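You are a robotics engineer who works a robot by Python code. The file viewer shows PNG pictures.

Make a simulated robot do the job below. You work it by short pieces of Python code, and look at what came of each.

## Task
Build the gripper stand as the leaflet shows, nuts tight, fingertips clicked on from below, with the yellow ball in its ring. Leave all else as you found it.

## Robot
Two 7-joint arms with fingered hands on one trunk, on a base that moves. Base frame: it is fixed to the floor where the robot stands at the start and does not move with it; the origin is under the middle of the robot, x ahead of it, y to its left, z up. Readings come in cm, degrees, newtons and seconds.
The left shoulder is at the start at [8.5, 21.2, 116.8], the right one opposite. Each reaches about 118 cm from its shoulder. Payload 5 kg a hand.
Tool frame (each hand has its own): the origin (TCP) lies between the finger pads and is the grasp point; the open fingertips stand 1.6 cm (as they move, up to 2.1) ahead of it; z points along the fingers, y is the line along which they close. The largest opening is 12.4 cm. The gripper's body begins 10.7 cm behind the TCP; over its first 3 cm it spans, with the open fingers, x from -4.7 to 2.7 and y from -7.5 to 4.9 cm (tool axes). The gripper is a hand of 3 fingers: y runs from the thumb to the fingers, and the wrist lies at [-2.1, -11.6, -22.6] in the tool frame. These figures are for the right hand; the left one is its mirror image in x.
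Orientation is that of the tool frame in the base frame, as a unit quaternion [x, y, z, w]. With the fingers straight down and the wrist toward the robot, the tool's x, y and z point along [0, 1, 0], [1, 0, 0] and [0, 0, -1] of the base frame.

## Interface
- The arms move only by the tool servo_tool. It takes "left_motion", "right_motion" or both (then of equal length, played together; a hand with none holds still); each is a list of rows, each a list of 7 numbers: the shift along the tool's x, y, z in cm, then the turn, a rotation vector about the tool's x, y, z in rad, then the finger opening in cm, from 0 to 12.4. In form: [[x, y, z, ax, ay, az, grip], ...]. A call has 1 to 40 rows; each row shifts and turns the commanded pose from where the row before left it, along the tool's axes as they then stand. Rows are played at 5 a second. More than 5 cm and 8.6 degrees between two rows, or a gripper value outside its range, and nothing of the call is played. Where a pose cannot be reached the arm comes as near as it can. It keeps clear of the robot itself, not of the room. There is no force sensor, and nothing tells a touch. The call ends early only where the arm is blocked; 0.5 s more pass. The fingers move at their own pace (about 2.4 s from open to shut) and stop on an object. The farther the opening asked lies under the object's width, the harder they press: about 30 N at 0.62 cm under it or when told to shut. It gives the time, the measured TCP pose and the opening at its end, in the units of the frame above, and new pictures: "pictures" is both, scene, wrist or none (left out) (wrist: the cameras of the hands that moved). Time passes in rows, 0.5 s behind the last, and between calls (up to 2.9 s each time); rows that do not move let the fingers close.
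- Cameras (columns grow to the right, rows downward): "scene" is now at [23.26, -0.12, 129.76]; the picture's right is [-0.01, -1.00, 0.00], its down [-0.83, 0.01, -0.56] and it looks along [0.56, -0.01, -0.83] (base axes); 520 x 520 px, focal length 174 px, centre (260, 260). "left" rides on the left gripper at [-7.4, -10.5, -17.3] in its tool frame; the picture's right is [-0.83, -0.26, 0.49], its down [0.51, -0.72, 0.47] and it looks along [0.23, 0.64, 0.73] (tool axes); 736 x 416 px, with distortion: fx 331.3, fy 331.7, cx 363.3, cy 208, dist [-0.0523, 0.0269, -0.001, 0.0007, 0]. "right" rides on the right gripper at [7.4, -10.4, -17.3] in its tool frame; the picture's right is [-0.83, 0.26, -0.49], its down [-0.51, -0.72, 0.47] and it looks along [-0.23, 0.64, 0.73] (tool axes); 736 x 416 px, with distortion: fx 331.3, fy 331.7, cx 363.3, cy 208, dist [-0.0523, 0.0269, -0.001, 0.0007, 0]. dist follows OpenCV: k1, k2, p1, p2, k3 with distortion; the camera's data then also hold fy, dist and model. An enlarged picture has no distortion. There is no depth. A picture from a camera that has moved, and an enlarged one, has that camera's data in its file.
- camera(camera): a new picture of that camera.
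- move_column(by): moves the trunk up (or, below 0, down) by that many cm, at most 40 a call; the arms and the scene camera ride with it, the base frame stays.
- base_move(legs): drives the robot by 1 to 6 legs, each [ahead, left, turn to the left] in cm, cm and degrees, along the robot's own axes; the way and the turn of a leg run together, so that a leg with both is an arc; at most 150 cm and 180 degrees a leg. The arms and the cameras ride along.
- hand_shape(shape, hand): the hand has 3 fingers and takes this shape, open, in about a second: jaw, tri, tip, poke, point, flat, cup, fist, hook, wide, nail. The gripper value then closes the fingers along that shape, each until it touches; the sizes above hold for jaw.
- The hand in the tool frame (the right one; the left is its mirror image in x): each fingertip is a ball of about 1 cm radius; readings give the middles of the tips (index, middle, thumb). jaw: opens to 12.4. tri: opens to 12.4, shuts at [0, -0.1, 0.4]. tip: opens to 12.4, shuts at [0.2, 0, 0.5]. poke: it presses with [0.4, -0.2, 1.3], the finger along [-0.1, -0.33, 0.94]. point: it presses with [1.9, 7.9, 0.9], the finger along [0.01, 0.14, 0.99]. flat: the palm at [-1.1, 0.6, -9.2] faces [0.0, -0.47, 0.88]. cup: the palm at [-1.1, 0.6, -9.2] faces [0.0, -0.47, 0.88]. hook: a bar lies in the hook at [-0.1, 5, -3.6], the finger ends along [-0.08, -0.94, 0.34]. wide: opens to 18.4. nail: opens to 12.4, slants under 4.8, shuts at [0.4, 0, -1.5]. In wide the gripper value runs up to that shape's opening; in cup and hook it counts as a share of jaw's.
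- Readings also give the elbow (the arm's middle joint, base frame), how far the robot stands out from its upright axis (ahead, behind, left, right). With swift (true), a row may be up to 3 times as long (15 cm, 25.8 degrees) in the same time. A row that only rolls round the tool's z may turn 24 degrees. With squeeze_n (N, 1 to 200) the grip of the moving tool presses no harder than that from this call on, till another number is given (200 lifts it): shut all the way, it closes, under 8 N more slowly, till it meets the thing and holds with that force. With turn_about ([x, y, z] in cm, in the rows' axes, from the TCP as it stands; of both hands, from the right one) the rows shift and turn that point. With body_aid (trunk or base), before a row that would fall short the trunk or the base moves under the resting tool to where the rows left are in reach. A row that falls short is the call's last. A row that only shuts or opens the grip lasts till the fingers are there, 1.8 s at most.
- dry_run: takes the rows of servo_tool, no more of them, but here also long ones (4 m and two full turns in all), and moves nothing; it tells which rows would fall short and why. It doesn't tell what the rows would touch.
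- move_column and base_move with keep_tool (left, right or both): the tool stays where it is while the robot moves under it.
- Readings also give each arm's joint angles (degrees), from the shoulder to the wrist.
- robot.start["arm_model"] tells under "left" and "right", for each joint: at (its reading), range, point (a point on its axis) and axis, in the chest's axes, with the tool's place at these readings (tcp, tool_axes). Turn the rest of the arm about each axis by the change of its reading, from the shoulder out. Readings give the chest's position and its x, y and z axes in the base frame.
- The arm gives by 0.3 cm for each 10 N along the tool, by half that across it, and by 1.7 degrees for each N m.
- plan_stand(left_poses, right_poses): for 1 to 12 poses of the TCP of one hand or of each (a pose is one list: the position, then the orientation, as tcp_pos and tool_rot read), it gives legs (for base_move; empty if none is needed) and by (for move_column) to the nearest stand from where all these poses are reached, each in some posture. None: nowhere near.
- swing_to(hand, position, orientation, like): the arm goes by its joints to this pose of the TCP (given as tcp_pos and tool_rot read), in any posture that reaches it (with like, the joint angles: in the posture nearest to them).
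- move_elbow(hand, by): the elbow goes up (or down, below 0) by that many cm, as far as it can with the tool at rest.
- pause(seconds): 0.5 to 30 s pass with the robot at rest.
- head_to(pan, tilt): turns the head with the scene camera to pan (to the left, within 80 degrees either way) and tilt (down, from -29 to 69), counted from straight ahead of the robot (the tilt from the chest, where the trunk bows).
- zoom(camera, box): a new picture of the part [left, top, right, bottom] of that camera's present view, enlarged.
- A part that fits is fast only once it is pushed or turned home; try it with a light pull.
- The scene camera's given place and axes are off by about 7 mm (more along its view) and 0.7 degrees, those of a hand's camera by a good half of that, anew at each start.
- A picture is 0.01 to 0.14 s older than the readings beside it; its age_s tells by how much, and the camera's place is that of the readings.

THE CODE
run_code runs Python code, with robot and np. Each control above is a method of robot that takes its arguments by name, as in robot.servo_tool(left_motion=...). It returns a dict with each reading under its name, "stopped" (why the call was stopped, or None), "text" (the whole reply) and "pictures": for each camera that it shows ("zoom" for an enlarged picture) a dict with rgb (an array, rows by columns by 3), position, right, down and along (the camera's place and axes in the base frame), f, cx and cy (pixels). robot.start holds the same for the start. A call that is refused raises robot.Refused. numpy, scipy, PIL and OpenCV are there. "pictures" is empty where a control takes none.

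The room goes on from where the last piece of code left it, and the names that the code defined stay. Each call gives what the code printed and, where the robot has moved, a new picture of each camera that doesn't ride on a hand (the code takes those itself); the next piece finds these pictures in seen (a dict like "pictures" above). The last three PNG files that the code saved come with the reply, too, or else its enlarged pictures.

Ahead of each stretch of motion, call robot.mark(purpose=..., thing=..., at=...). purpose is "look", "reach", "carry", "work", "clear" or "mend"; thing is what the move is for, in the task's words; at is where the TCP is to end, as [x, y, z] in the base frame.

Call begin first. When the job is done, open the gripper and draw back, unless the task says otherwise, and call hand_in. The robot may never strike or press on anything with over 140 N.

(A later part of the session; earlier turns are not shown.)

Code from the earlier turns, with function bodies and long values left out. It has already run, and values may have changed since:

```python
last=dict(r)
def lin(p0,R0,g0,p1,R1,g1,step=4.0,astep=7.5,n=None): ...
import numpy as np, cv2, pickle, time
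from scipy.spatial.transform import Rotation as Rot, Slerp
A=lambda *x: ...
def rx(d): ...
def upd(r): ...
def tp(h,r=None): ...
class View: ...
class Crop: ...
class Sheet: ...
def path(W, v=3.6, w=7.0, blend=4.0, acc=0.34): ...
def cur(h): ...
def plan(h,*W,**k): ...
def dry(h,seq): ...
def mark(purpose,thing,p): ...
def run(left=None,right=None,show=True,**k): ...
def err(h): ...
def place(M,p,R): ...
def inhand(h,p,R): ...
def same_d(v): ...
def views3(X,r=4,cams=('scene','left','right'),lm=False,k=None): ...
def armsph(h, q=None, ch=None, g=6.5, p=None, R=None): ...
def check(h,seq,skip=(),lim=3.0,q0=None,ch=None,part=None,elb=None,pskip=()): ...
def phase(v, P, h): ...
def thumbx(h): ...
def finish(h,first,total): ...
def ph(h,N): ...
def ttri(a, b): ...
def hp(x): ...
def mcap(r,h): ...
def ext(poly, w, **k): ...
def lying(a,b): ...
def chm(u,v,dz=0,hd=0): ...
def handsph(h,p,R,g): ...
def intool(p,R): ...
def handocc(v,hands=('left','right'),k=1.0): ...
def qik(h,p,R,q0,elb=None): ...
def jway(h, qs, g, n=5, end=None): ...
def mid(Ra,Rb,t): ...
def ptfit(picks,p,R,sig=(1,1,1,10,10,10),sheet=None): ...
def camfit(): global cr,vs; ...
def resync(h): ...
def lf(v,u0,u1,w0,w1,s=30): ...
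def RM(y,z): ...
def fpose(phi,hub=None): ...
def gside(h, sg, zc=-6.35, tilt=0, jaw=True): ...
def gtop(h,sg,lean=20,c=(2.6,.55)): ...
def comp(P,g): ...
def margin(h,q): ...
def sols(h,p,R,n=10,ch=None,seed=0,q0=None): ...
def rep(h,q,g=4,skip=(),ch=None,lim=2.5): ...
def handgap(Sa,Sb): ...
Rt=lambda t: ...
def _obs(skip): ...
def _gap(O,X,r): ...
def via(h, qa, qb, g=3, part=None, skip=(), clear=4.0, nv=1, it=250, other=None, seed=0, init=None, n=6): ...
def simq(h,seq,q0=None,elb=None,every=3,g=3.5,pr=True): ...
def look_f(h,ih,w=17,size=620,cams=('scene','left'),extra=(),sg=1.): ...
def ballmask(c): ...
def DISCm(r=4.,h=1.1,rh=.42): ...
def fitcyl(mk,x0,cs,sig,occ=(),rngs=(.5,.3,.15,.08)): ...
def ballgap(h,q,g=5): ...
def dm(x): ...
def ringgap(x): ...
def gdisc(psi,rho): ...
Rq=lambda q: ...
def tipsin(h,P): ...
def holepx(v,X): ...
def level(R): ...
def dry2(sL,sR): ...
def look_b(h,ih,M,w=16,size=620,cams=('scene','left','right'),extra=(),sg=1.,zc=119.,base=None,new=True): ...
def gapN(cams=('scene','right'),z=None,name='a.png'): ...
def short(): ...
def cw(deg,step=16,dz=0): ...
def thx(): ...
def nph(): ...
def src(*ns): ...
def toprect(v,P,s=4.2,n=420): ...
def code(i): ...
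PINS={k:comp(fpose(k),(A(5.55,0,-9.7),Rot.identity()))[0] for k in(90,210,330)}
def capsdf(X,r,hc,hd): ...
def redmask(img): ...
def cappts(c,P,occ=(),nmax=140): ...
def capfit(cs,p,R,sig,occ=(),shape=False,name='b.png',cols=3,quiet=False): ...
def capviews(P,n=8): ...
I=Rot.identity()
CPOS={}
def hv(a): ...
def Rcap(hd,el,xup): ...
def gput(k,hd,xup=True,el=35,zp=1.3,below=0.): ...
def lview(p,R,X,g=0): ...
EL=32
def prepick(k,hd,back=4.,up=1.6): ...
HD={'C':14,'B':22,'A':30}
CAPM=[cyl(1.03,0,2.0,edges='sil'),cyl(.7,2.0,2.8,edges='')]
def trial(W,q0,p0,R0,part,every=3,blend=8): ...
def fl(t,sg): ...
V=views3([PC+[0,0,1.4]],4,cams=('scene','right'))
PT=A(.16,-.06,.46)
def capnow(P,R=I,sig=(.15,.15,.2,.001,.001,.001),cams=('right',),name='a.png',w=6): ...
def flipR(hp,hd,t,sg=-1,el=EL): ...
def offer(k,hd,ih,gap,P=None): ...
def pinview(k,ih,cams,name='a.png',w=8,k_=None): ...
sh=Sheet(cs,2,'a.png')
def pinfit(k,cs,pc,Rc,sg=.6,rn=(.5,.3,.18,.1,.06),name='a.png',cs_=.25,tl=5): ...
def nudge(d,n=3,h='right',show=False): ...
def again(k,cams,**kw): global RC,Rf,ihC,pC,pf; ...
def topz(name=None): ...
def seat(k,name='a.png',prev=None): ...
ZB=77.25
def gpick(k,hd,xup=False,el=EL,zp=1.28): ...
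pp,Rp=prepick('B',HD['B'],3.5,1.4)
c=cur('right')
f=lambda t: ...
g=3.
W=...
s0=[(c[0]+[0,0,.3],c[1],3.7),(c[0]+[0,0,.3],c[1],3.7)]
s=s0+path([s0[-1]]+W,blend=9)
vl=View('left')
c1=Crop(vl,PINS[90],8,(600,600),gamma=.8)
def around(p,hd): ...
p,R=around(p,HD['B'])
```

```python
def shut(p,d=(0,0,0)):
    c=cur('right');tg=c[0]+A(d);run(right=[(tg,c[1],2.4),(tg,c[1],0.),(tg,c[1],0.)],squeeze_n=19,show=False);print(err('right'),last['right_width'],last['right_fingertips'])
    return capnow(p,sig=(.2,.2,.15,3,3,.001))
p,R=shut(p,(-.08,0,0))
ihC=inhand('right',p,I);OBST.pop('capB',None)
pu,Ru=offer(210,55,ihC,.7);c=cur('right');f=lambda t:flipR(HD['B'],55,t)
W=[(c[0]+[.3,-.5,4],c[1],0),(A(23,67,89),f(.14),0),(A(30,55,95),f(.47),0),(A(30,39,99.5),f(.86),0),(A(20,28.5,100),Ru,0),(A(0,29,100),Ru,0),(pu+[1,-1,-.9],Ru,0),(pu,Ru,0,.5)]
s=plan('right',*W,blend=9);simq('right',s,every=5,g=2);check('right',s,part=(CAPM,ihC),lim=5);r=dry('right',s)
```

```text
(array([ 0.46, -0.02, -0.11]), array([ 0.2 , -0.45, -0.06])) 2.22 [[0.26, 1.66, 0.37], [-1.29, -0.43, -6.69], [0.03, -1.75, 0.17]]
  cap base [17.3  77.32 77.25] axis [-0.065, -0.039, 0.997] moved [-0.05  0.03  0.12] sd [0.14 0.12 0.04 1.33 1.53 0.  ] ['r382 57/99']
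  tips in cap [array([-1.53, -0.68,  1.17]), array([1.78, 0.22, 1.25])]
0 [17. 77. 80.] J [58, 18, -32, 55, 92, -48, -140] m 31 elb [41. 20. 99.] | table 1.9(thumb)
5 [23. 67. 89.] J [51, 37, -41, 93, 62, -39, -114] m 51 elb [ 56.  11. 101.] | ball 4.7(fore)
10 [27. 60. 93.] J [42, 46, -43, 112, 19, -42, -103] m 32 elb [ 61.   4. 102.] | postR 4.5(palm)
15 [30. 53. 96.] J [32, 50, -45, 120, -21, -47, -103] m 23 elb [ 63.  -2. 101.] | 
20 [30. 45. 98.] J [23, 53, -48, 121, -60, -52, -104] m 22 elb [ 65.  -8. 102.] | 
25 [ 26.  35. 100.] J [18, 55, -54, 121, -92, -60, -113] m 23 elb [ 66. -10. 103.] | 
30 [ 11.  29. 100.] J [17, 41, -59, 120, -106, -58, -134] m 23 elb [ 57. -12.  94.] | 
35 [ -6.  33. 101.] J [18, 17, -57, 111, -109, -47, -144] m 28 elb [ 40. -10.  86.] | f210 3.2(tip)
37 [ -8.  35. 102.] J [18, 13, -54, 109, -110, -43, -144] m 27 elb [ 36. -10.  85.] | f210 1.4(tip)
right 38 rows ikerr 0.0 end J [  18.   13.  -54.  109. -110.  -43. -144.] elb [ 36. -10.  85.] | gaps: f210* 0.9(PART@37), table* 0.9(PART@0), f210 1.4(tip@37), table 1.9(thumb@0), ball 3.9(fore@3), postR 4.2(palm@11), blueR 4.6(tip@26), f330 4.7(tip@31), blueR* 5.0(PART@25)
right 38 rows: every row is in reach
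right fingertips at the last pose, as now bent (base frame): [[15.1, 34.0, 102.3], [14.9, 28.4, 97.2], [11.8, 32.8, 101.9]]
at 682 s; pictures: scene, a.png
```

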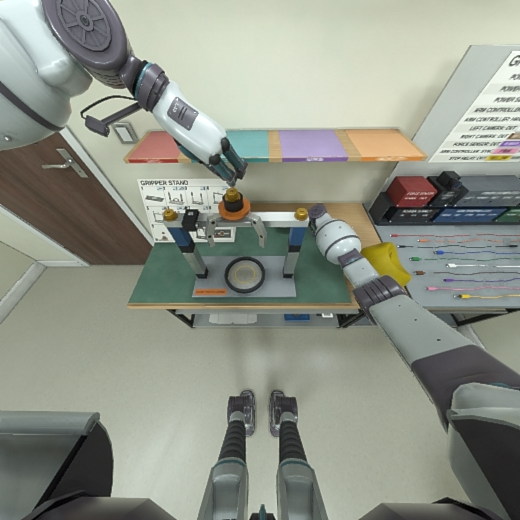

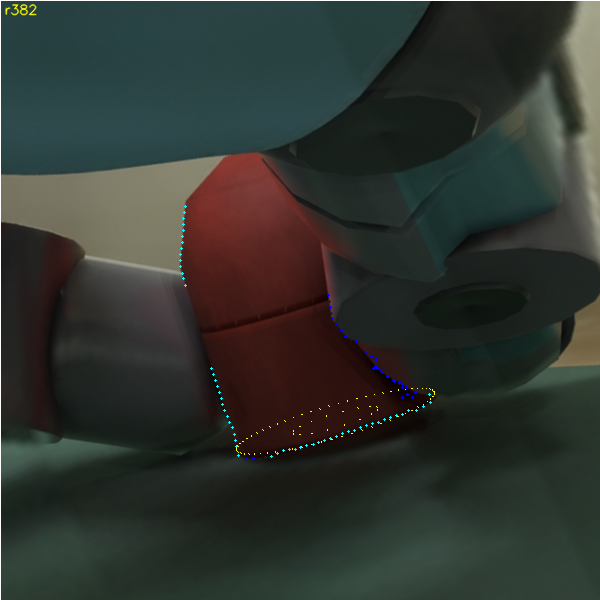

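```python
ihC=inhand('right',p,R);pu,Ru=offer(210,55,ihC,.7)
W=[(c[0]+[.3,-.5,4],c[1],0),(A(23,67,89),f(.14),0),(A(30,55,95),f(.47),0),(A(30,39,99.5),f(.86),0),(A(20,28.5,100),f(1),0),(A(0,29,100),Ru,0),(pu+[1,-1,-.9],Ru,0),(pu,Ru,0,.5)]
s=plan('right',*W,blend=9);check('right',s,part=(CAPM,ihC),lim=4)
mark('carry','red fingertip cap',pu);run(right=s);print(last['right_fingertips'])
cs,pc,Rc=pinview(210,ihC,('scene','right'))
pf,Rf,pC,RC=pinfit(210,cs,pc,Rc)
```

```text
right 38 rows ikerr 0.0 end J [  18.   12.  -54.  109. -107.  -44. -145.] elb [ 36. -11.  85.] | gaps: table* 0.8(PART@0), f210* 0.9(PART@37), f210 1.4(tip@37), table 1.9(thumb@0), ball 3.9(fore@3)
stopped: None | t 690.2 base [-3.9, -17.94, 54.6] trunk [-51.1, 5.2]
  right [ -8.2   34.87 101.67] y [0.577, 0.815, -0.059] z [-0.667, 0.512, 0.542] w 1.55 tip elb [ 34. -14.  85.] J [14, 9, -50, 109, -113, -40, -142]
   err right (array([-0.01, -0.04, -0.55]), array([ 0.17, -0.34, -0.33]))
[[0.21, 1.61, 0.49], [-1.26, -0.33, -7.24], [0.24, -1.79, 0.43]]
  cam s383 [-0.02 -0.06  0.  ]
  cam r384 [-0.69  0.08 -0.01]
  part 0 [ -8.48  35.12 104.4 ] tilt/turn [-0.3  -0.09  1.18] moved [ 0.02 -0.04  0.  ] axis [-0.002, 0.005, 1.0]
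  part 1 [ -8.63  35.1  103.28] tilt/turn [-0.89  0.28  0.  ] moved [ 0.01 -0.   -0.01] axis [-0.039, -0.032, -0.999]
  cams [-0.02  0.01  0.01 -0.02]
PIN-RIM [0.15 0.02 1.12] cap axis [0.039, 0.032, 0.999] tilt 2.9 finger axis [-0.002, 0.005, 1.0] tips [array([-1.63, -0.68,  1.18]), array([1.65, 0.19, 1.15])]
at 690 s; pictures: scene, a.png
```

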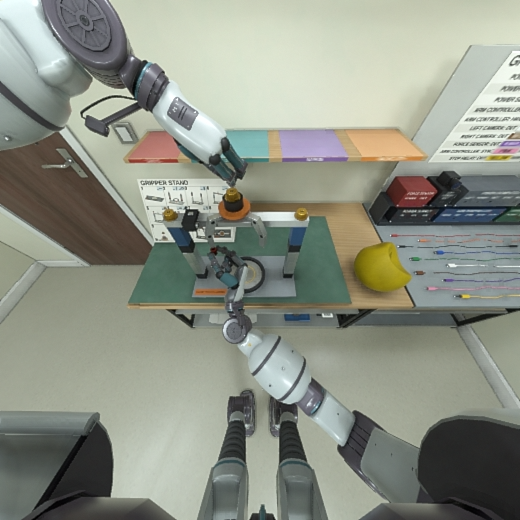

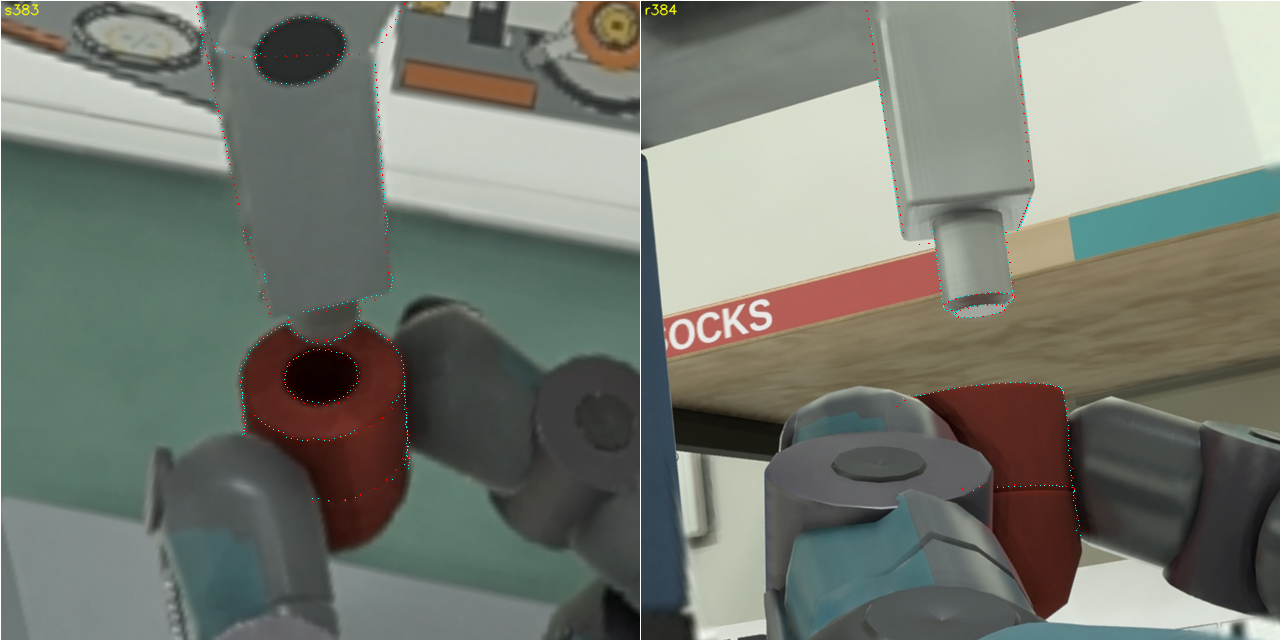

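```python
def trim(gap,n=3,lev=True,extra=(0,0,0)):
    c=cur('right');a=RC.apply([0,0,-1]);v_=np.cross(a,[0,0,1]);Q=Rot.from_rotvec(v_*(1 if lev else 0))
    t=tp('right')[0];d=pf-[0,0,gap]-pC+A(extra);tg=c[0]+d+(Q.apply(t-pC)-(t-pC))
    run(right=lin(c[0],c[1],0,tg,Q*c[1],0,n=n),show=False);print('  err',*err('right'),last['right_fingertips'][::2],last['stopped'] or '')
ihC=inhand('right',pC,RC);mark('carry','red fingertip cap',cur('right')[0]+[0,0,2.3])
trim(.25);again(210,('scene','right'))
```

```text
err [ 0.02 -0.07 -0.5 ] [ 0.14 -0.27 -0.18] [[0.21, 1.61, 0.49], [0.2, -1.78, 0.25]] 
  cam s385 [-0.03 -0.06  0.  ]
  cam r386 [-0.28  0.14 -0.  ]
  part 0 [ -8.49  35.14 104.4 ] tilt/turn [-0.28 -0.09  1.14] moved [ 0.02 -0.03 -0.  ] axis [-0.002, 0.005, 1.0]
  part 1 [ -8.51  35.14 104.15] tilt/turn [ 0.49  0.16 -0.  ] moved [ 0.02 -0.04 -0.  ] axis [0.019, 0.026, -0.999]
  cams [-0.01  0.01  0.02 -0.01]
PIN-RIM [0.03 0.   0.24] cap axis [-0.019, -0.026, 0.999] tilt 1.9 finger axis [-0.002, 0.005, 1.0] tips [array([-1.57, -0.74,  1.19]), array([1.75, 0.  , 1.18])]
at 691 s; pictures: scene, a.png
```

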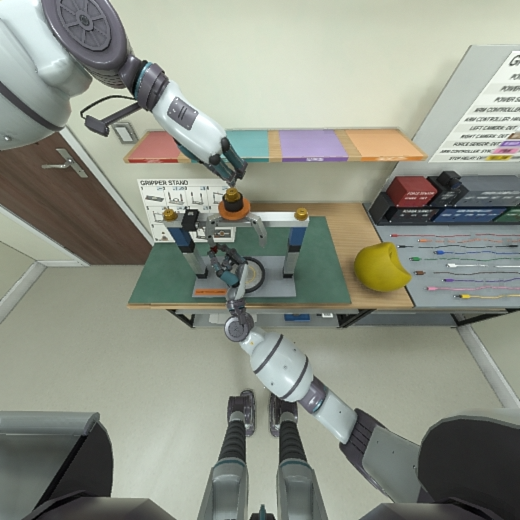

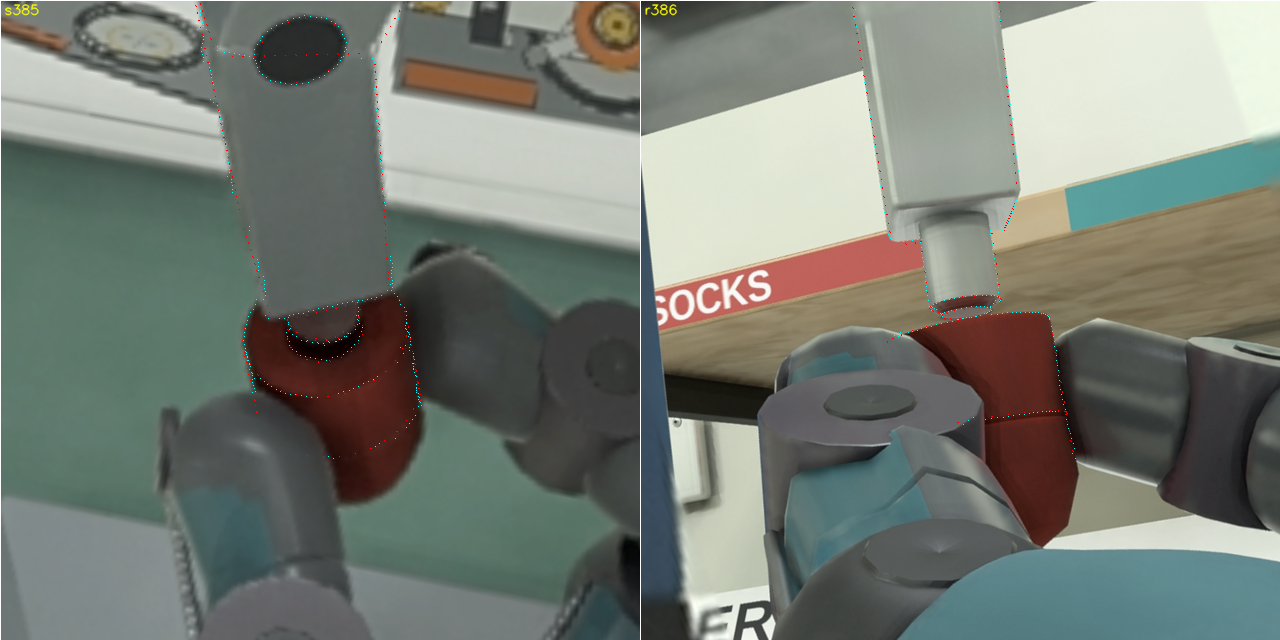

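```python
mark('work','red fingertip cap',cur('right')[0]+[0,0,2.2])
nudge((.03,0,.9),3);again(210,('scene','right'))
```

```text
err [ 0.1  -0.04 -0.47] [ 0.19 -0.42 -0.29] w 1.56 [[0.21, 1.61, 0.49], [-0.03, -1.71, 0.31]] 
  cam s387 [-0.  0.  0.]
  cam r388 [-0.21 -0.04 -0.  ]
  part 0 [ -8.46  35.14 104.42] tilt/turn [ 0.15 -0.25  1.05] moved [ 0.04 -0.02  0.02] axis [-0.004, -0.003, 1.0]
  part 1 [ -8.48  35.08 104.93] tilt/turn [0.13 0.83 0.  ] moved [ 0.02 -0.05 -0.02] axis [0.035, 0.035, -0.999]
  cams [-0.01  0.01 -0.01  0.03]
PIN-RIM [ 0.02  0.06 -0.5 ] cap axis [-0.035, -0.035, 0.999] tilt 2.8 finger axis [-0.004, -0.003, 1.0] tips [array([-1.66, -0.78,  1.07]), array([1.55, 0.11, 1.17])]
at 692 s; pictures: scene, a.png
```

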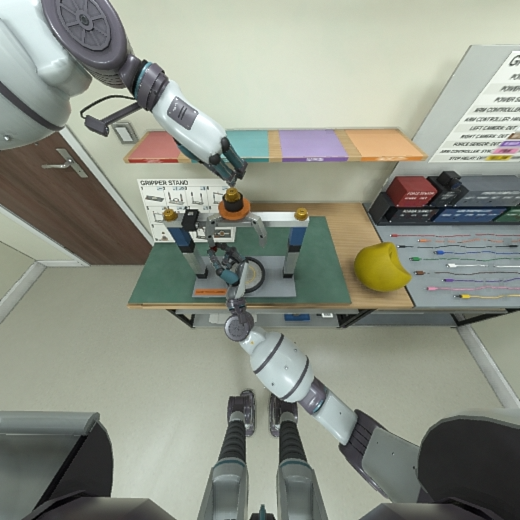

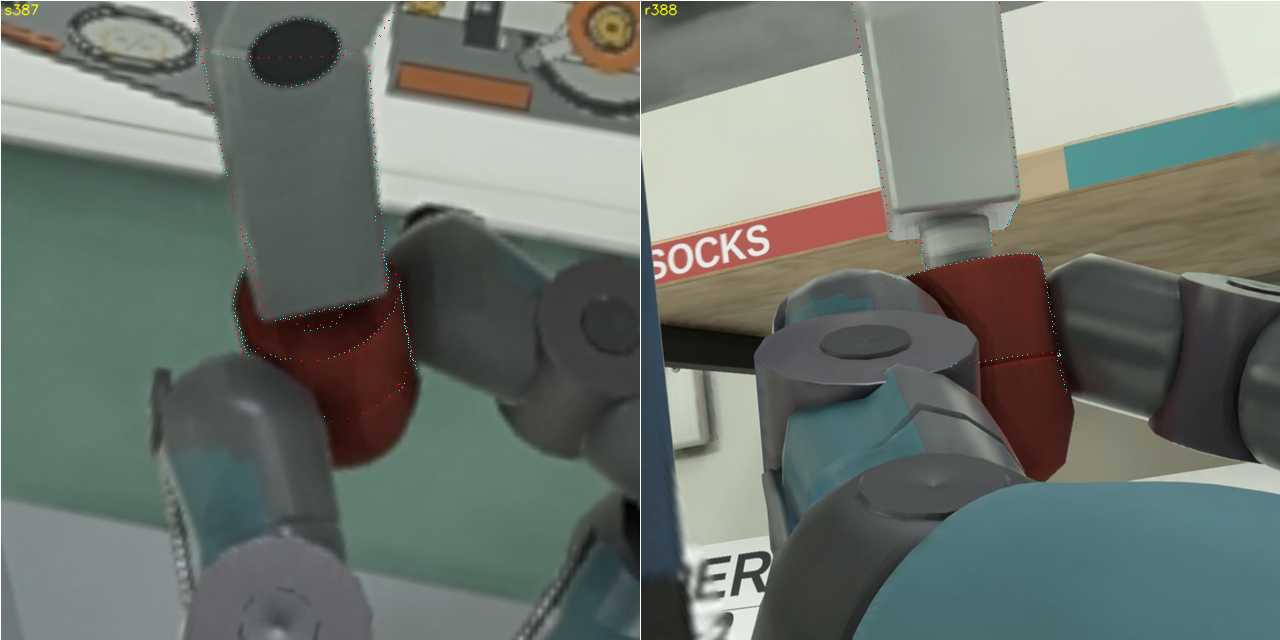

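```python
cprev=Crop(V[1],PINS[210]+[0,0,1.1],5,(700,700),gamma=.8)
def presshome(up,lev=.7,n=5):
    c=cur('right');a=RC.apply([0,0,-1]);Q=Rot.from_rotvec(np.cross(a,[0,0,1])*lev);t=tp('right')[0];dd=Q.apply(t-pf)-(t-pf)
    s=lin(c[0],c[1],0,c[0]+dd+[0,0,up*.4],Q*c[1],0,n=2);s+=lin(*s[-1],c[0]+dd+[0,0,up],Q*c[1],0,n=n-2)
    run(right=s,show=False);print('  err',*err('right'),last['right_fingertips'][::2],last['stopped'] or '')
presshome(1.25);cprev=seat(210,prev=cprev);vs2=topz()
```

```text
err [ 0.19 -0.03 -0.78] [ 0.21 -0.58 -0.11] [[0.52, 1.38, 0.41], [-0.15, -1.49, 0.32]] 
  part 0 [ -0.5   40.25 113.06] tilt/turn [-0.78 -0.44  0.  ] moved [-0.    0.45  0.16] axis [-0.008, 0.014, 1.0]
  cams [0. 0.]
at 694 s; pictures: scene, a.png, b.png
```

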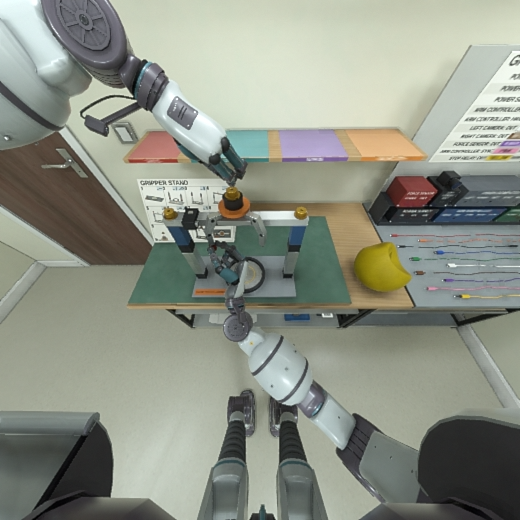

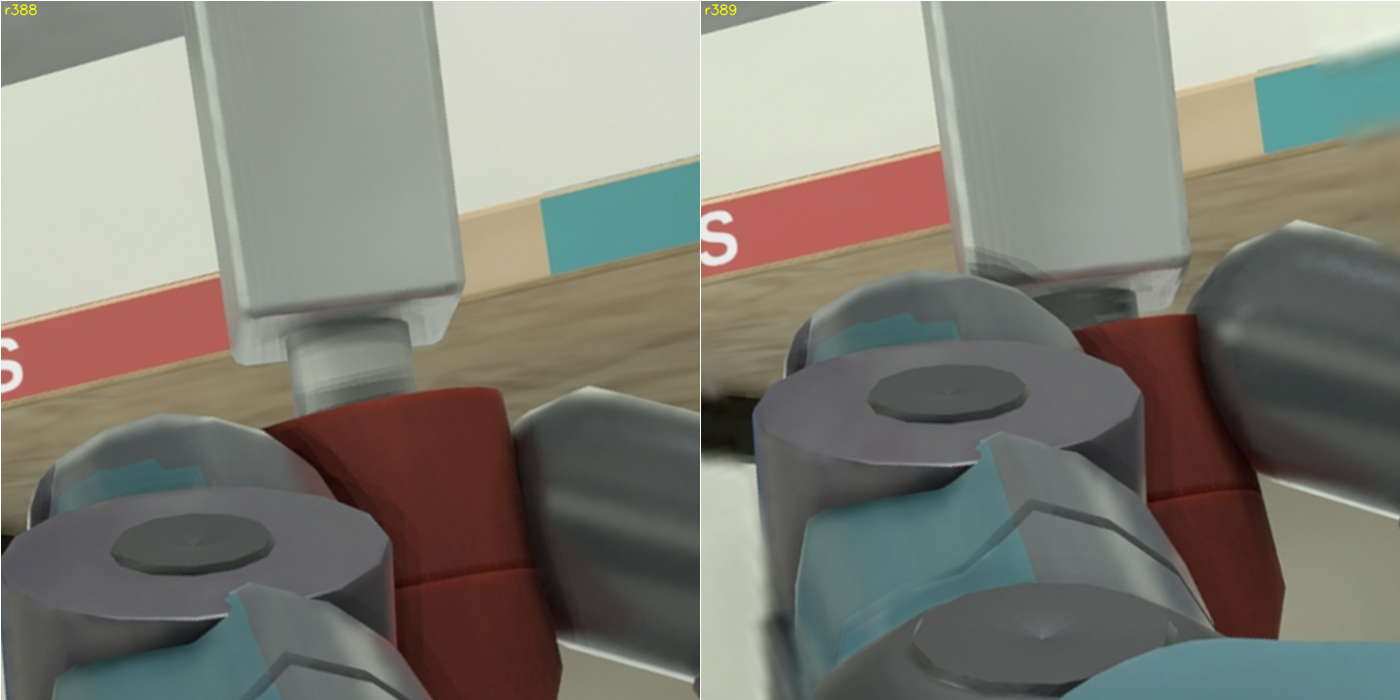

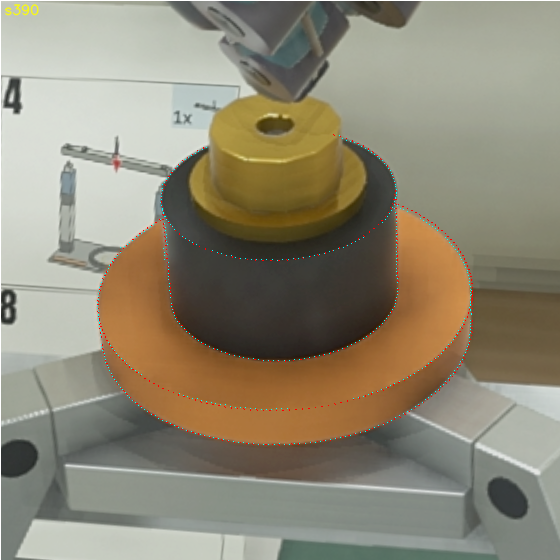

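```python
print(last['right_fingertips'],last['right_width'])
cs,pc,Rc=pinview(210,ihC,('scene','right','left'))
sh=Sheet(cs,3,'b.png')
cs=cs[:2];PINS0=dict(PINS)
pf,Rf,pC,RC=pinfit(210,cs,PINS[210]+[0,0,.85],rx(180),sg=.3,tl=3)
tw_=[tp('right')[0]+tp('right')[1].apply(t) for t in last['right_fingertips'][::2]];print([(t-pC).round(2) for t in tw_],[round((t-pC)@hv(55),2) for t in tw_])
```

```text
[[0.52, 1.38, 0.41], [-1.19, -0.33, -7.07], [-0.15, -1.49, 0.32]] 1.39
  cam s391 [-0.45  0.02 -0.  ]
  cam r392 [-0.68 -0.01 -0.  ]
  part 0 [ -8.5   35.15 104.4 ] tilt/turn [-0.46  0.01  0.01] moved [-0.   -0.01  0.  ] axis [0.0, 0.008, 1.0]
  part 1 [ -8.5   34.91 105.3 ] tilt/turn [-0.77 -3.3  -0.  ] moved [-0.07 -0.01  0.04] axis [0.118, 0.006, -0.993]
  cams [-0.    0.01  0.   -0.  ]
PIN-RIM [-0.    0.24 -0.9 ] cap axis [-0.118, -0.006, 0.993] tilt 6.8 finger axis [0.0, 0.008, 1.0] tips [array([ 1.44, -1.21,  0.42]), array([-0.51,  1.  ,  0.67])]
[array([ 1.47,  1.21, -0.24]), array([-0.42, -1.  , -0.73])] [np.float64(-0.51), np.float64(-0.23)]
at 694 s; pictures: b.png, a.png
```

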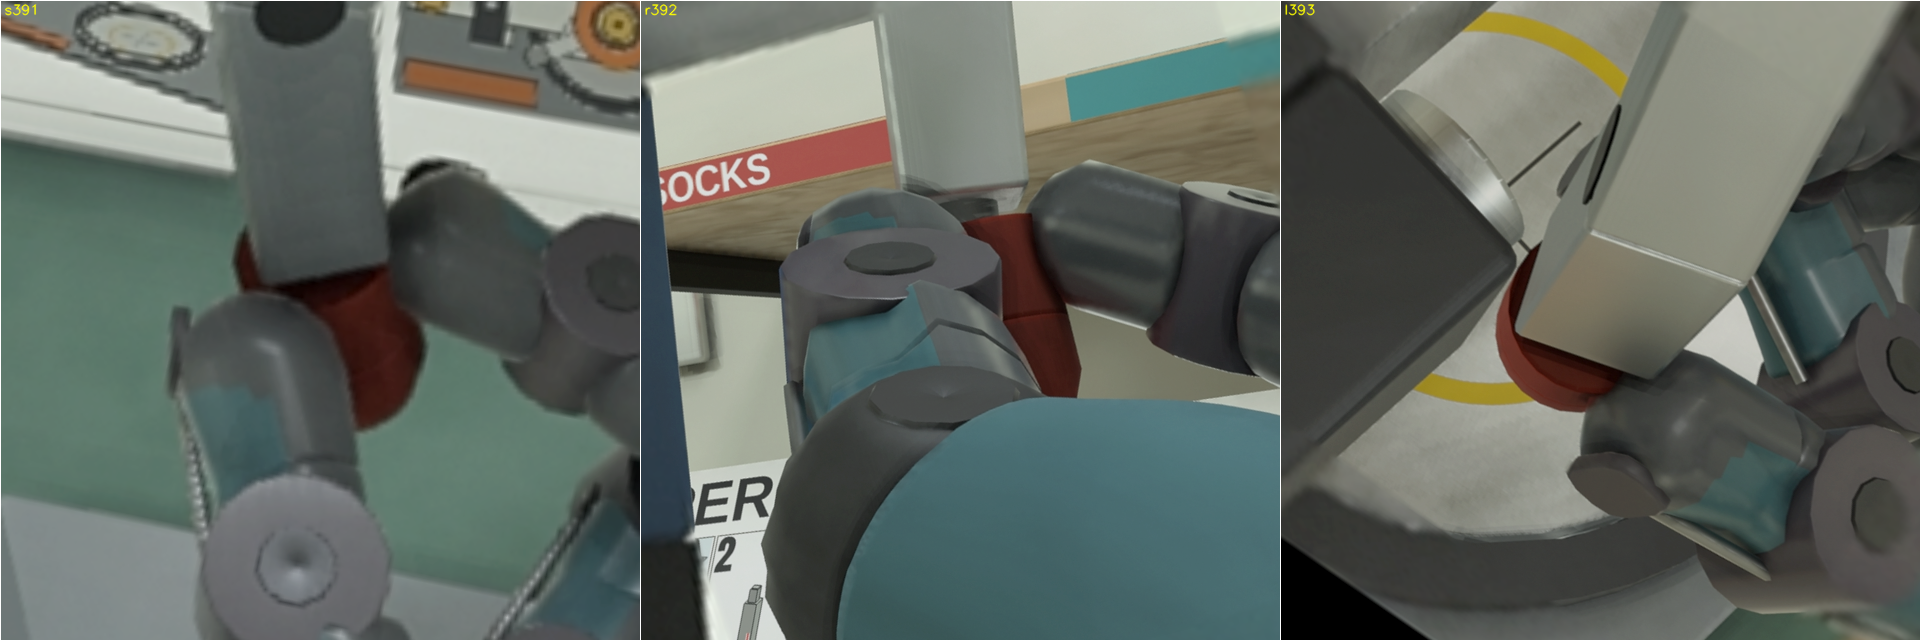

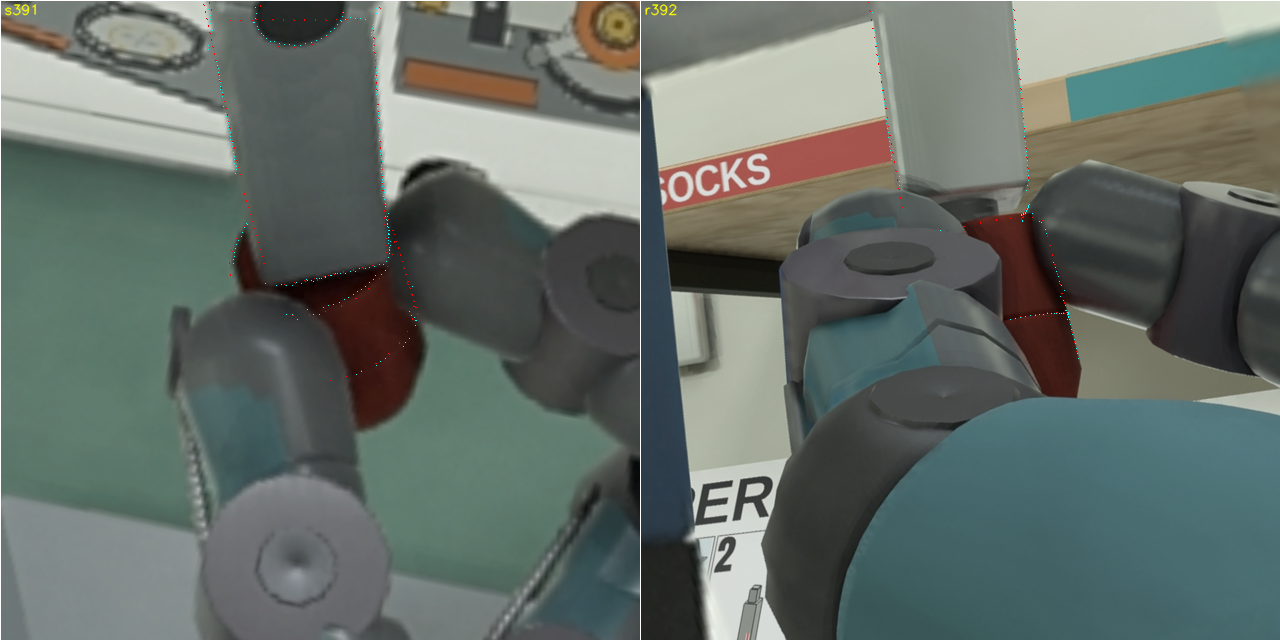

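```python
def Rleft(hd,el): 
    z=hv(hd)*np.cos(np.radians(el))+A(0,0,np.sin(np.radians(el)));return RM(hv(hd+90),z)
SR=armsph('right',g=1.2);IDX=A(-.8,1.0,.6)
def pushpose(k,hd,el,gap):
    R=Rleft(hd,el);return PINS[k]+[0,0,1.18-2.92-.3-.9-gap]-R.apply(IDX),R
for hd,el in((-55,35),(-70,35),(-70,42),(-85,38)):
    p_,R_=pushpose(210,hd,el,0)
    for q in sols('left',p_,R_,8): print(hd,el,rep('left',q,0,lim=4),'| other %.1f %s %s'%handgap(armsph('left',q,g=0),SR),'cam',(p_+R_.apply([-7.4,-10.4,-17.3])).round(0))
print(last['left_joint angles'])
```

```text
-55 35 J [-6, 14, -8, 117, 11, 27, 111] m 27 elb [-25. -28.  89.] | f210 1.9(tip) | other 0.3 tip mid cam [-17.  15.  97.]
-55 35 J [47, 57, -89, 117, -94, -79, -121] m 27 elb [-52.   2. 107.] | f210 1.9(tip) | other 0.3 tip mid cam [-17.  15.  97.]
-55 35 J [32, 55, -71, 117, 81, 70, 60] m 27 elb [-51.  -4. 104.] | f210 1.9(tip) | other 0.3 tip mid cam [-17.  15.  97.]
-70 35 J [-1, 32, -16, 114, 20, 32, 116] m 29 elb [-38. -23.  93.] | f210 1.9(tip), postL 2.0(palm), blueL 2.4(finger) | other 0.8 tip mid cam [-22.  18.  97.]
-70 35 J [53, 61, -94, 114, -102, -71, -105] m 29 elb [-54.   3. 111.] | f210 1.9(tip), postL 2.0(palm), blueL 2.4(finger) | other 0.8 tip mid cam [-22.  18.  97.]
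-70 35 J [41, 60, -78, 114, 74, 65, 77] m 29 elb [-54.  -1. 108.] | f210 1.9(tip), postL 2.0(palm), blueL 2.4(finger) | other 0.8 tip mid cam [-22.  18.  97.]
-70 35 J [-3, -5, 12, 114, 126, -45, -2] m 18 elb [-11. -26.  87.] | f210 1.9(tip), postL 2.0(palm), blueL 2.4(finger) | other 0.8 tip mid cam [-22.  18.  97.]
-70 42 J [0, 29, -18, 111, 22, 38, 116] m 32 elb [-36. -22.  91.] | f210 1.9(tip), postL 2.0(palm), blueL 2.9(finger) | other 0.7 tip mid cam [-21.  18.  94.]
-70 42 J [52, 57, -92, 111, -104, -76, -101] m 32 elb [-52.   4. 109.] | f210 1.9(tip), postL 2.0(palm), blueL 2.9(finger), table 3.6(wrist) | other 0.7 tip mid cam [-21.  18.  94.]
-70 42 J [43, 57, -82, 111, 73, 72, 80] m 32 elb [-52.   1. 107.] | f210 1.9(tip), postL 2.0(palm), blueL 2.9(finger), table 3.6(wrist) | other 0.7 tip mid cam [-21.  18.  94.]
-70 42 J [-2, -8, 12, 111, 131, -48, -4] m 14 elb [ -8. -25.  87.] | f210 1.9(tip), postL 2.0(palm), blueL 2.9(finger) | other 0.7 tip mid cam [-21.  18.  94.]
-85 38 J [10, 47, -32, 109, 29, 44, 121] m 34 elb [-48. -14.  98.] | postL -0.2(palm), blueL 1.6(finger), f210 1.9(tip), table 3.7(wrist) | other 0.7 tip mid cam [-26.  22.  96.]
-85 38 J [59, 61, -97, 109, -114, -69, -86] m 34 elb [-54.   5. 113.] | postL -0.2(palm), blueL 1.6(finger), f210 1.9(tip), table 2.8(wrist) | other 0.7 tip mid cam [-26.  22.  96.]
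-85 38 J [2, -2, 14, 109, 124, -58, 10] m 20 elb [-13. -22.  86.] | postL -0.2(palm), blueL 1.6(finger), f210 1.9(tip), table 2.5(wrist) | other 0.7 tip mid cam [-26.  22.  96.]
[118.9, 57.9, -87.5, 118.1, 126.0, -58.2, -79.4]
at 694 s; pictures: none, as the robot has not moved
```

```python
HL,ELL=-66,32
RP=Rleft(HL,ELL);FD=A(.1,-.33,.94);PK=A(-.4,-.2,1.3)-FD*.9
dome=PINS[210]+[0,0,1.18-2.92-.3]
pH=dome-[0,0,.9+1.6]-hv(HL)*2.0-RP.apply(PK)
qb=qik('left',pH,RP,A(40,50,-75,115,-100,-65,-118),elb=(-50,-2,100));print(rep('left',qb,0,lim=5))
qa=A(last['left_joint angles'])
qs=via('left',qa,qb,g=.6,clear=5,nv=1,it=350,other=SR)
W=jway('left',qs,.6,n=5,end=(pH,RP))
for w_ in W: print(w_[0].round(0),'y',w_[1].apply([0,1,0]).round(2),'z',w_[1].apply([0,0,1]).round(2))
s=plan('left',*W,blend=6);simq('left',s,every=3,g=.6);r=dry('left',s)
```

```text
J [25, 60, -61, 115, -110, -58, -104] m 29 elb [-54.  -7. 106.] | postL 2.1(finger), blueL 2.3(finger), f210 3.6(tip)
via [[70.0, 85.0, -44.0, 122.0, 50.0, -42.0, -101.0]] cost 280 gap -1.6 len 102 turn 205 [[-40.0, 56.0, 129.0]]
[ -7.  47. 123.] y [ 0.86 -0.48 -0.15] z [ 0.23  0.64 -0.73]
[-15.  52. 122.] y [ 0.88 -0.33 -0.33] z [ 0.1   0.82 -0.56]
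[-24.  55. 123.] y [ 0.84 -0.15 -0.52] z [-0.05  0.94 -0.34]
[-33.  57. 125.] y [ 0.71  0.05 -0.71] z [-0.17  0.98 -0.1 ]
[-40.  56. 129.] y [ 0.48  0.23 -0.85] z [-0.22  0.97  0.14]
[-41.  59. 122.] y [ 0.08  0.32 -0.94] z [-0.16  0.94  0.31]
[-38.  58. 116.] y [-0.27  0.44 -0.85] z [0.02 0.89 0.45]
[-31.  55. 110.] y [-0.49  0.6  -0.63] z [0.28 0.79 0.54]
[-22.  47. 104.] y [-0.54  0.78 -0.32] z [0.55 0.61 0.57]
[-10.  34.  99.] y [-0.41  0.91  0.  ] z [0.77 0.34 0.53]
0 [ -2.  41. 124.] J [116, 59, -85, 118, 123, -59, -79] m 25 elb [-53.  15. 137.] | beam 1.3(tip), disc 2.8(tip)
3 [ -8.  48. 123.] J [110, 65, -80, 119, 109, -54, -85] m 24 elb [-56.  11. 134.] | 
6 [-17.  53. 122.] J [106, 72, -79, 120, 93, -48, -89] m 23 elb [-58.   6. 133.] | 
9 [-27.  56. 124.] J [104, 78, -78, 121, 76, -44, -93] m 23 elb [-60.   1. 132.] | 
12 [-36.  56. 127.] J [102, 84, -78, 122, 59, -41, -96] m 22 elb [-61.  -4. 133.] | 
15 [-41.  57. 126.] J [97, 85, -79, 122, 36, -41, -96] m 22 elb [-61.  -5. 132.] | 
18 [-40.  59. 120.] J [89, 82, -82, 121, 7, -45, -93] m 23 elb [-61.  -2. 130.] | 
21 [-37.  58. 115.] J [80, 78, -85, 119, -20, -52, -92] m 24 elb [-60.   0. 127.] | 
24 [-31.  54. 110.] J [71, 73, -87, 118, -45, -59, -94] m 25 elb [-59.   2. 122.] | 
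27 [-24.  48. 106.] J [62, 69, -89, 117, -68, -65, -98] m 27 elb [-57.   2. 118.] | blueL 1.5(thumb), postL 2.8(thumb)
30 [-17.  41. 102.] J [55, 66, -89, 116, -86, -69, -103] m 28 elb [-56.   2. 114.] | postL -1.3(finger), blueL -1.2(finger)
33 [-11.  35. 100.] J [49, 63, -89, 115, -100, -70, -107] m 29 elb [-55.   1. 111.] | blueL 1.2(finger), postL 1.3(finger), f210 3.8(tip)
34 [-10.  34.  99.] J [47, 63, -88, 115, -101, -70, -108] m 29 elb [-55.   0. 111.] | postL 1.9(finger), blueL 2.1(finger), f210 3.7(tip)
left 35 rows: every row is in reach
left fingertips at the last pose, as now bent (base frame): [[11.5, 35.2, 100.2], [12.8, 35.0, 98.0], [11.3, 32.5, 99.3]]
at 694 s; pictures: scene
```

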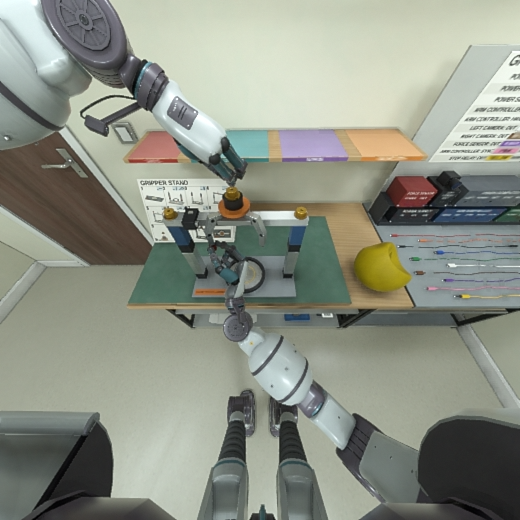

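```python
qb2=qik('left',pH,RP,A(40,58,-78,114,74,65,72),elb=(-52,-2,104));print(rep('left',qb2,0,lim=5))
qs2=via('left',qa,qb2,g=.6,clear=5,nv=2,it=500,other=SR,init=[qik('left',A(-14,30,120),RM((.6,-.1,.8),(.8,.1,-.6)),qa+A(-30,0,20,0,-30,30,30)),qb2+A(10,10,0,10,-20,-20,-30)])
for hd,el in((-25,35),(-35,35),(-20,42)):
    z=hv(hd)*np.cos(np.radians(el))+A(0,0,np.sin(np.radians(el)));R_=RM(hv(hd-90),z);p_=dome-[0,0,.9]-R_.apply(PK)
    for q in sols('left',p_,R_,8): print(hd,el,rep('left',q,0,lim=4),'| other %.1f %s %s'%handgap(armsph('left',q,g=0),SR))
```

```text
J [31, 61, -68, 115, 73, 61, 75] m 29 elb [-54.  -5. 107.] | postL 2.1(finger), blueL 2.3(finger), f210 3.6(tip)
via [[30.0, 81.0, 4.0, 137.0, 107.0, -22.0, -31.0], [16.0, 105.0, -61.0, 137.0, 62.0, 88.0, 40.0]] cost 196 gap 1.6 len 81 turn 200 [[-12.0, 37.0, 133.0], [-22.0, 18.0, 120.0]]
-25 35 J [1, 14, 8, 114, -49, 67, -25] m 29 elb [-26. -22.  87.] | f210 0.6(tip), plate 3.1(camera) | other -0.7 finger thumb
-25 35 J [70, 68, -106, 114, -135, -64, 71] m 28 elb [-57.   4. 119.] | f210 0.6(tip), plate 3.1(camera) | other -0.7 finger thumb
-25 35 J [28, 64, -55, 114, 25, 54, -92] m 29 elb [-56.  -6. 110.] | f210 0.6(tip), plate 3.1(camera) | other -0.7 finger thumb
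-25 35 J [0, 22, 2, 114, 140, -61, 148] m 23 elb [-32. -22.  89.] | f210 0.6(tip), plate 3.1(camera) | other -0.7 finger thumb
-35 35 J [5, 18, 6, 110, -45, 74, -22] m 34 elb [-29. -19.  88.] | f210 0.6(tip), postL 3.3(camera), plate 3.3(camera) | other -0.5 finger thumb
-35 35 J [76, 67, -111, 110, -143, -69, 82] m 20 elb [-56.   6. 120.] | f210 0.6(tip), postL 3.3(camera), plate 3.3(camera) | other -0.5 finger thumb
-35 35 J [35, 65, -59, 110, 18, 60, -80] m 34 elb [-56.  -4. 111.] | f210 0.6(tip), postL 3.3(camera), plate 3.3(camera) | other -0.5 finger thumb
-35 35 J [4, 27, 0, 110, 143, -69, 151] m 20 elb [-35. -19.  90.] | f210 0.6(tip), postL 3.3(camera), plate 3.3(camera) | other -0.5 finger thumb
-20 42 J [1, 11, 7, 112, -45, 68, -36] m 31 elb [-24. -23.  87.] | f210 0.8(tip), plate 1.8(camera), table 3.0(camera) | other -0.5 tip thumb
-20 42 J [67, 65, -105, 112, -133, -69, 61] m 30 elb [-56.   5. 116.] | f210 0.8(tip), plate 1.8(camera), table 3.0(camera) | other -0.5 tip thumb
-20 42 J [24, 60, -51, 112, 24, 56, -99] m 31 elb [-54.  -7. 107.] | f210 0.8(tip), plate 1.8(camera), table 3.0(camera) | other -0.5 tip thumb
-20 42 J [0, 13, 6, 112, 137, -66, 143] m 27 elb [-25. -23.  87.] | f210 0.8(tip), plate 1.8(camera), table 3.0(camera) | other -0.5 tip thumb
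at 694 s; pictures: none, as the robot has not moved
```

```python
def Rz(hd,el,rho):
    # tool z at heading hd, elevation el; y starts to the right (rho 0), passes down (90), ends to the left (180)
    z=hv(hd)*np.cos(np.radians(el))+A(0,0,np.sin(np.radians(el)));r_=hv(hd-90);dn=np.cross(z,r_);a=np.radians(rho)
    return RM(r_*np.cos(a)+dn*np.sin(a),z)
c=cur('left');print(np.degrees((Rz(-35,-60,0).inv()*c[1]).magnitude()),np.degrees((Rz(HL,ELL,180).inv()*RP).magnitude()))
HL=-60;RP=Rleft(HL,ELL);pH=dome-[0,0,.9+1.3]-hv(HL)*1.5-RP.apply(PK)
Wa=[(A(-7,43,126),Rz(-30,-50,8),.6),(A(-22,49,122),Rz(-18,-22,45),.6),(A(-32,47,110),Rz(-22,5,95),.6),(A(-32,36,102),Rz(-40,24,150),.6)]
Wb=[(A(-22,27,99),Rz(-56,ELL,178),.6),(pH+[-2.5,-3,-.3],RP,.6),(pH,RP,.6,.6)]
s=plan('left',*Wa,*Wb,blend=9);simq('left',s,every=3,g=.6);check('left',s,lim=6);r=dry('left',s)
print(min(handgap(handsph('left',*x_),SR) for x_ in s))
```

```text
6.459737095063577e-15 1.070488196111514e-14
0 [ -2.  41. 124.] J [116, 59, -84, 118, 125, -59, -80] m 25 elb [-53.  15. 137.] | beam 1.7(tip), disc 3.3(tip)
3 [-10.  44. 125.] J [109, 67, -75, 119, 118, -62, -96] m 24 elb [-57.   9. 134.] | 
6 [-17.  47. 123.] J [103, 75, -72, 121, 109, -59, -115] m 22 elb [-59.   4. 133.] | 
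9 [-23.  48. 120.] J [97, 82, -73, 124, 97, -52, -132] m 19 elb [-61.  -2. 132.] | beam 4.6(finger)
12 [-27.  48. 116.] J [91, 87, -76, 129, 77, -41, -140] m 14 elb [-62.  -7. 132.] | beam 3.6(finger), blueL 4.6(finger)
15 [-30.  47. 112.] J [83, 92, -81, 131, 46, -29, -136] m 12 elb [-62. -10. 132.] | 
18 [-32.  44. 108.] J [76, 93, -89, 132, -11, -28, -105] m 11 elb [-62. -12. 132.] | 
21 [-32.  40. 105.] J [67, 91, -94, 131, -53, -43, -89] m 13 elb [-62. -11. 131.] | 
24 [-31.  36. 102.] J [56, 86, -95, 125, -77, -61, -91] m 18 elb [-61.  -8. 127.] | 
27 [-24.  29. 100.] J [45, 77, -93, 120, -95, -79, -102] m 24 elb [-60.  -6. 120.] | 
30 [-14.  30.  99.] J [42, 66, -87, 118, -100, -76, -112] m 26 elb [-56.  -3. 112.] | blueL 5.0(finger)
33 [-10.  34. 100.] J [42, 61, -82, 116, -98, -71, -115] m 27 elb [-54.  -1. 109.] | postL 2.7(finger), blueL 2.8(finger), f210 3.2(tip)
left 34 rows ikerr 0.0 end J [  42.   61.  -82.  116.  -98.  -71. -115.] elb [-54.  -1. 109.] | gaps: beam 1.7(tip@0), blueL 2.2(finger@33), postL 2.3(finger@33), disc 3.2(tip@0), f210 3.4(tip@33)
left 34 rows: every row is in reach
left fingertips at the last pose, as now bent (base frame): [[11.8, 34.9, 100.5], [13.1, 34.8, 98.3], [12.0, 32.2, 99.6]]
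(np.float64(2.0776829248861444), 'tip', 'thumb')
at 694 s; pictures: scene
```

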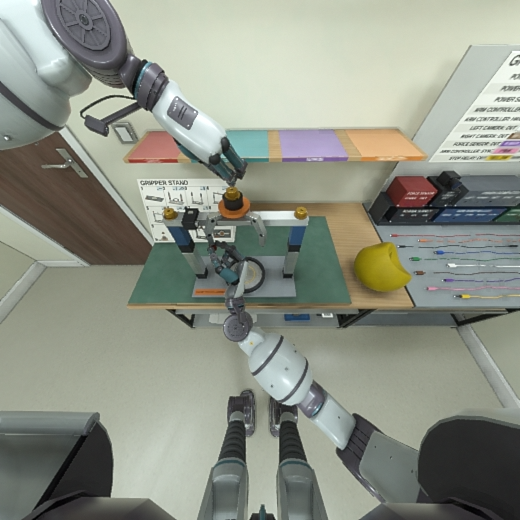

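```python
mark('mend','red fingertip cap',pH)
upd(robot.hand_shape(shape='poke',hand='left'));print(last['left_fingertips'],last['left_width'],last['right_fingertips'],last['text'][:200])
s=[(p_,R_,0.) for p_,R_,g_ in s];GRIP['left']=0.
run(left=s);print(last['left_fingertips'],last['right_fingertips'])
V=views3([dome+[0,0,.5]],5)
cs=[Crop(v,dome+[0,0,.3],10,(620,620),gamma=.8) for v in V];sh=Sheet(cs,3,'a.png')
```

```text
[[-0.4, 0.64, 0.53], [1.31, -0.4, -5.34], [-1.51, 0.06, -4.37]] 0.0 [[0.26, 1.45, 0.42], [-1.19, -0.33, -7.07], [0.1, -1.54, 0.28]] clock: 695.2
left_tcp_pos: [22.61, 33.99, 124.18]
left_tool_rot: [0.951, 0.169, 0.255, -0.045]
left_width: 0.0
left_shape: poke
left_fingertips: [[-0.4, 0.64, 0.53], [1.31, -0.4, -5.34], [-1.51, 0.06,
stopped: None | t 702.6 base [-3.9, -17.94, 54.6] trunk [-51.1, 5.2]
  left [-9.56 34.35 99.25] y [-0.505, 0.863, 0.001] z [0.731, 0.427, 0.533] w 0.0 poke elb [-52.  10. 114.] J [71, 57, -118, 116, -89, -87, -116]
   err left (array([ 0.3 ,  0.09, -0.25]), array([ 0.15, -0.14,  0.33]))
[[-0.49, 0.06, 0.41], [1.39, -0.45, -5.69], [-0.79, -0.41, -5.0]] [[0.26, 1.45, 0.42], [-1.19, -0.33, -7.07], [0.12, -1.43, 0.26]]
at 703 s; pictures: scene, a.png
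```

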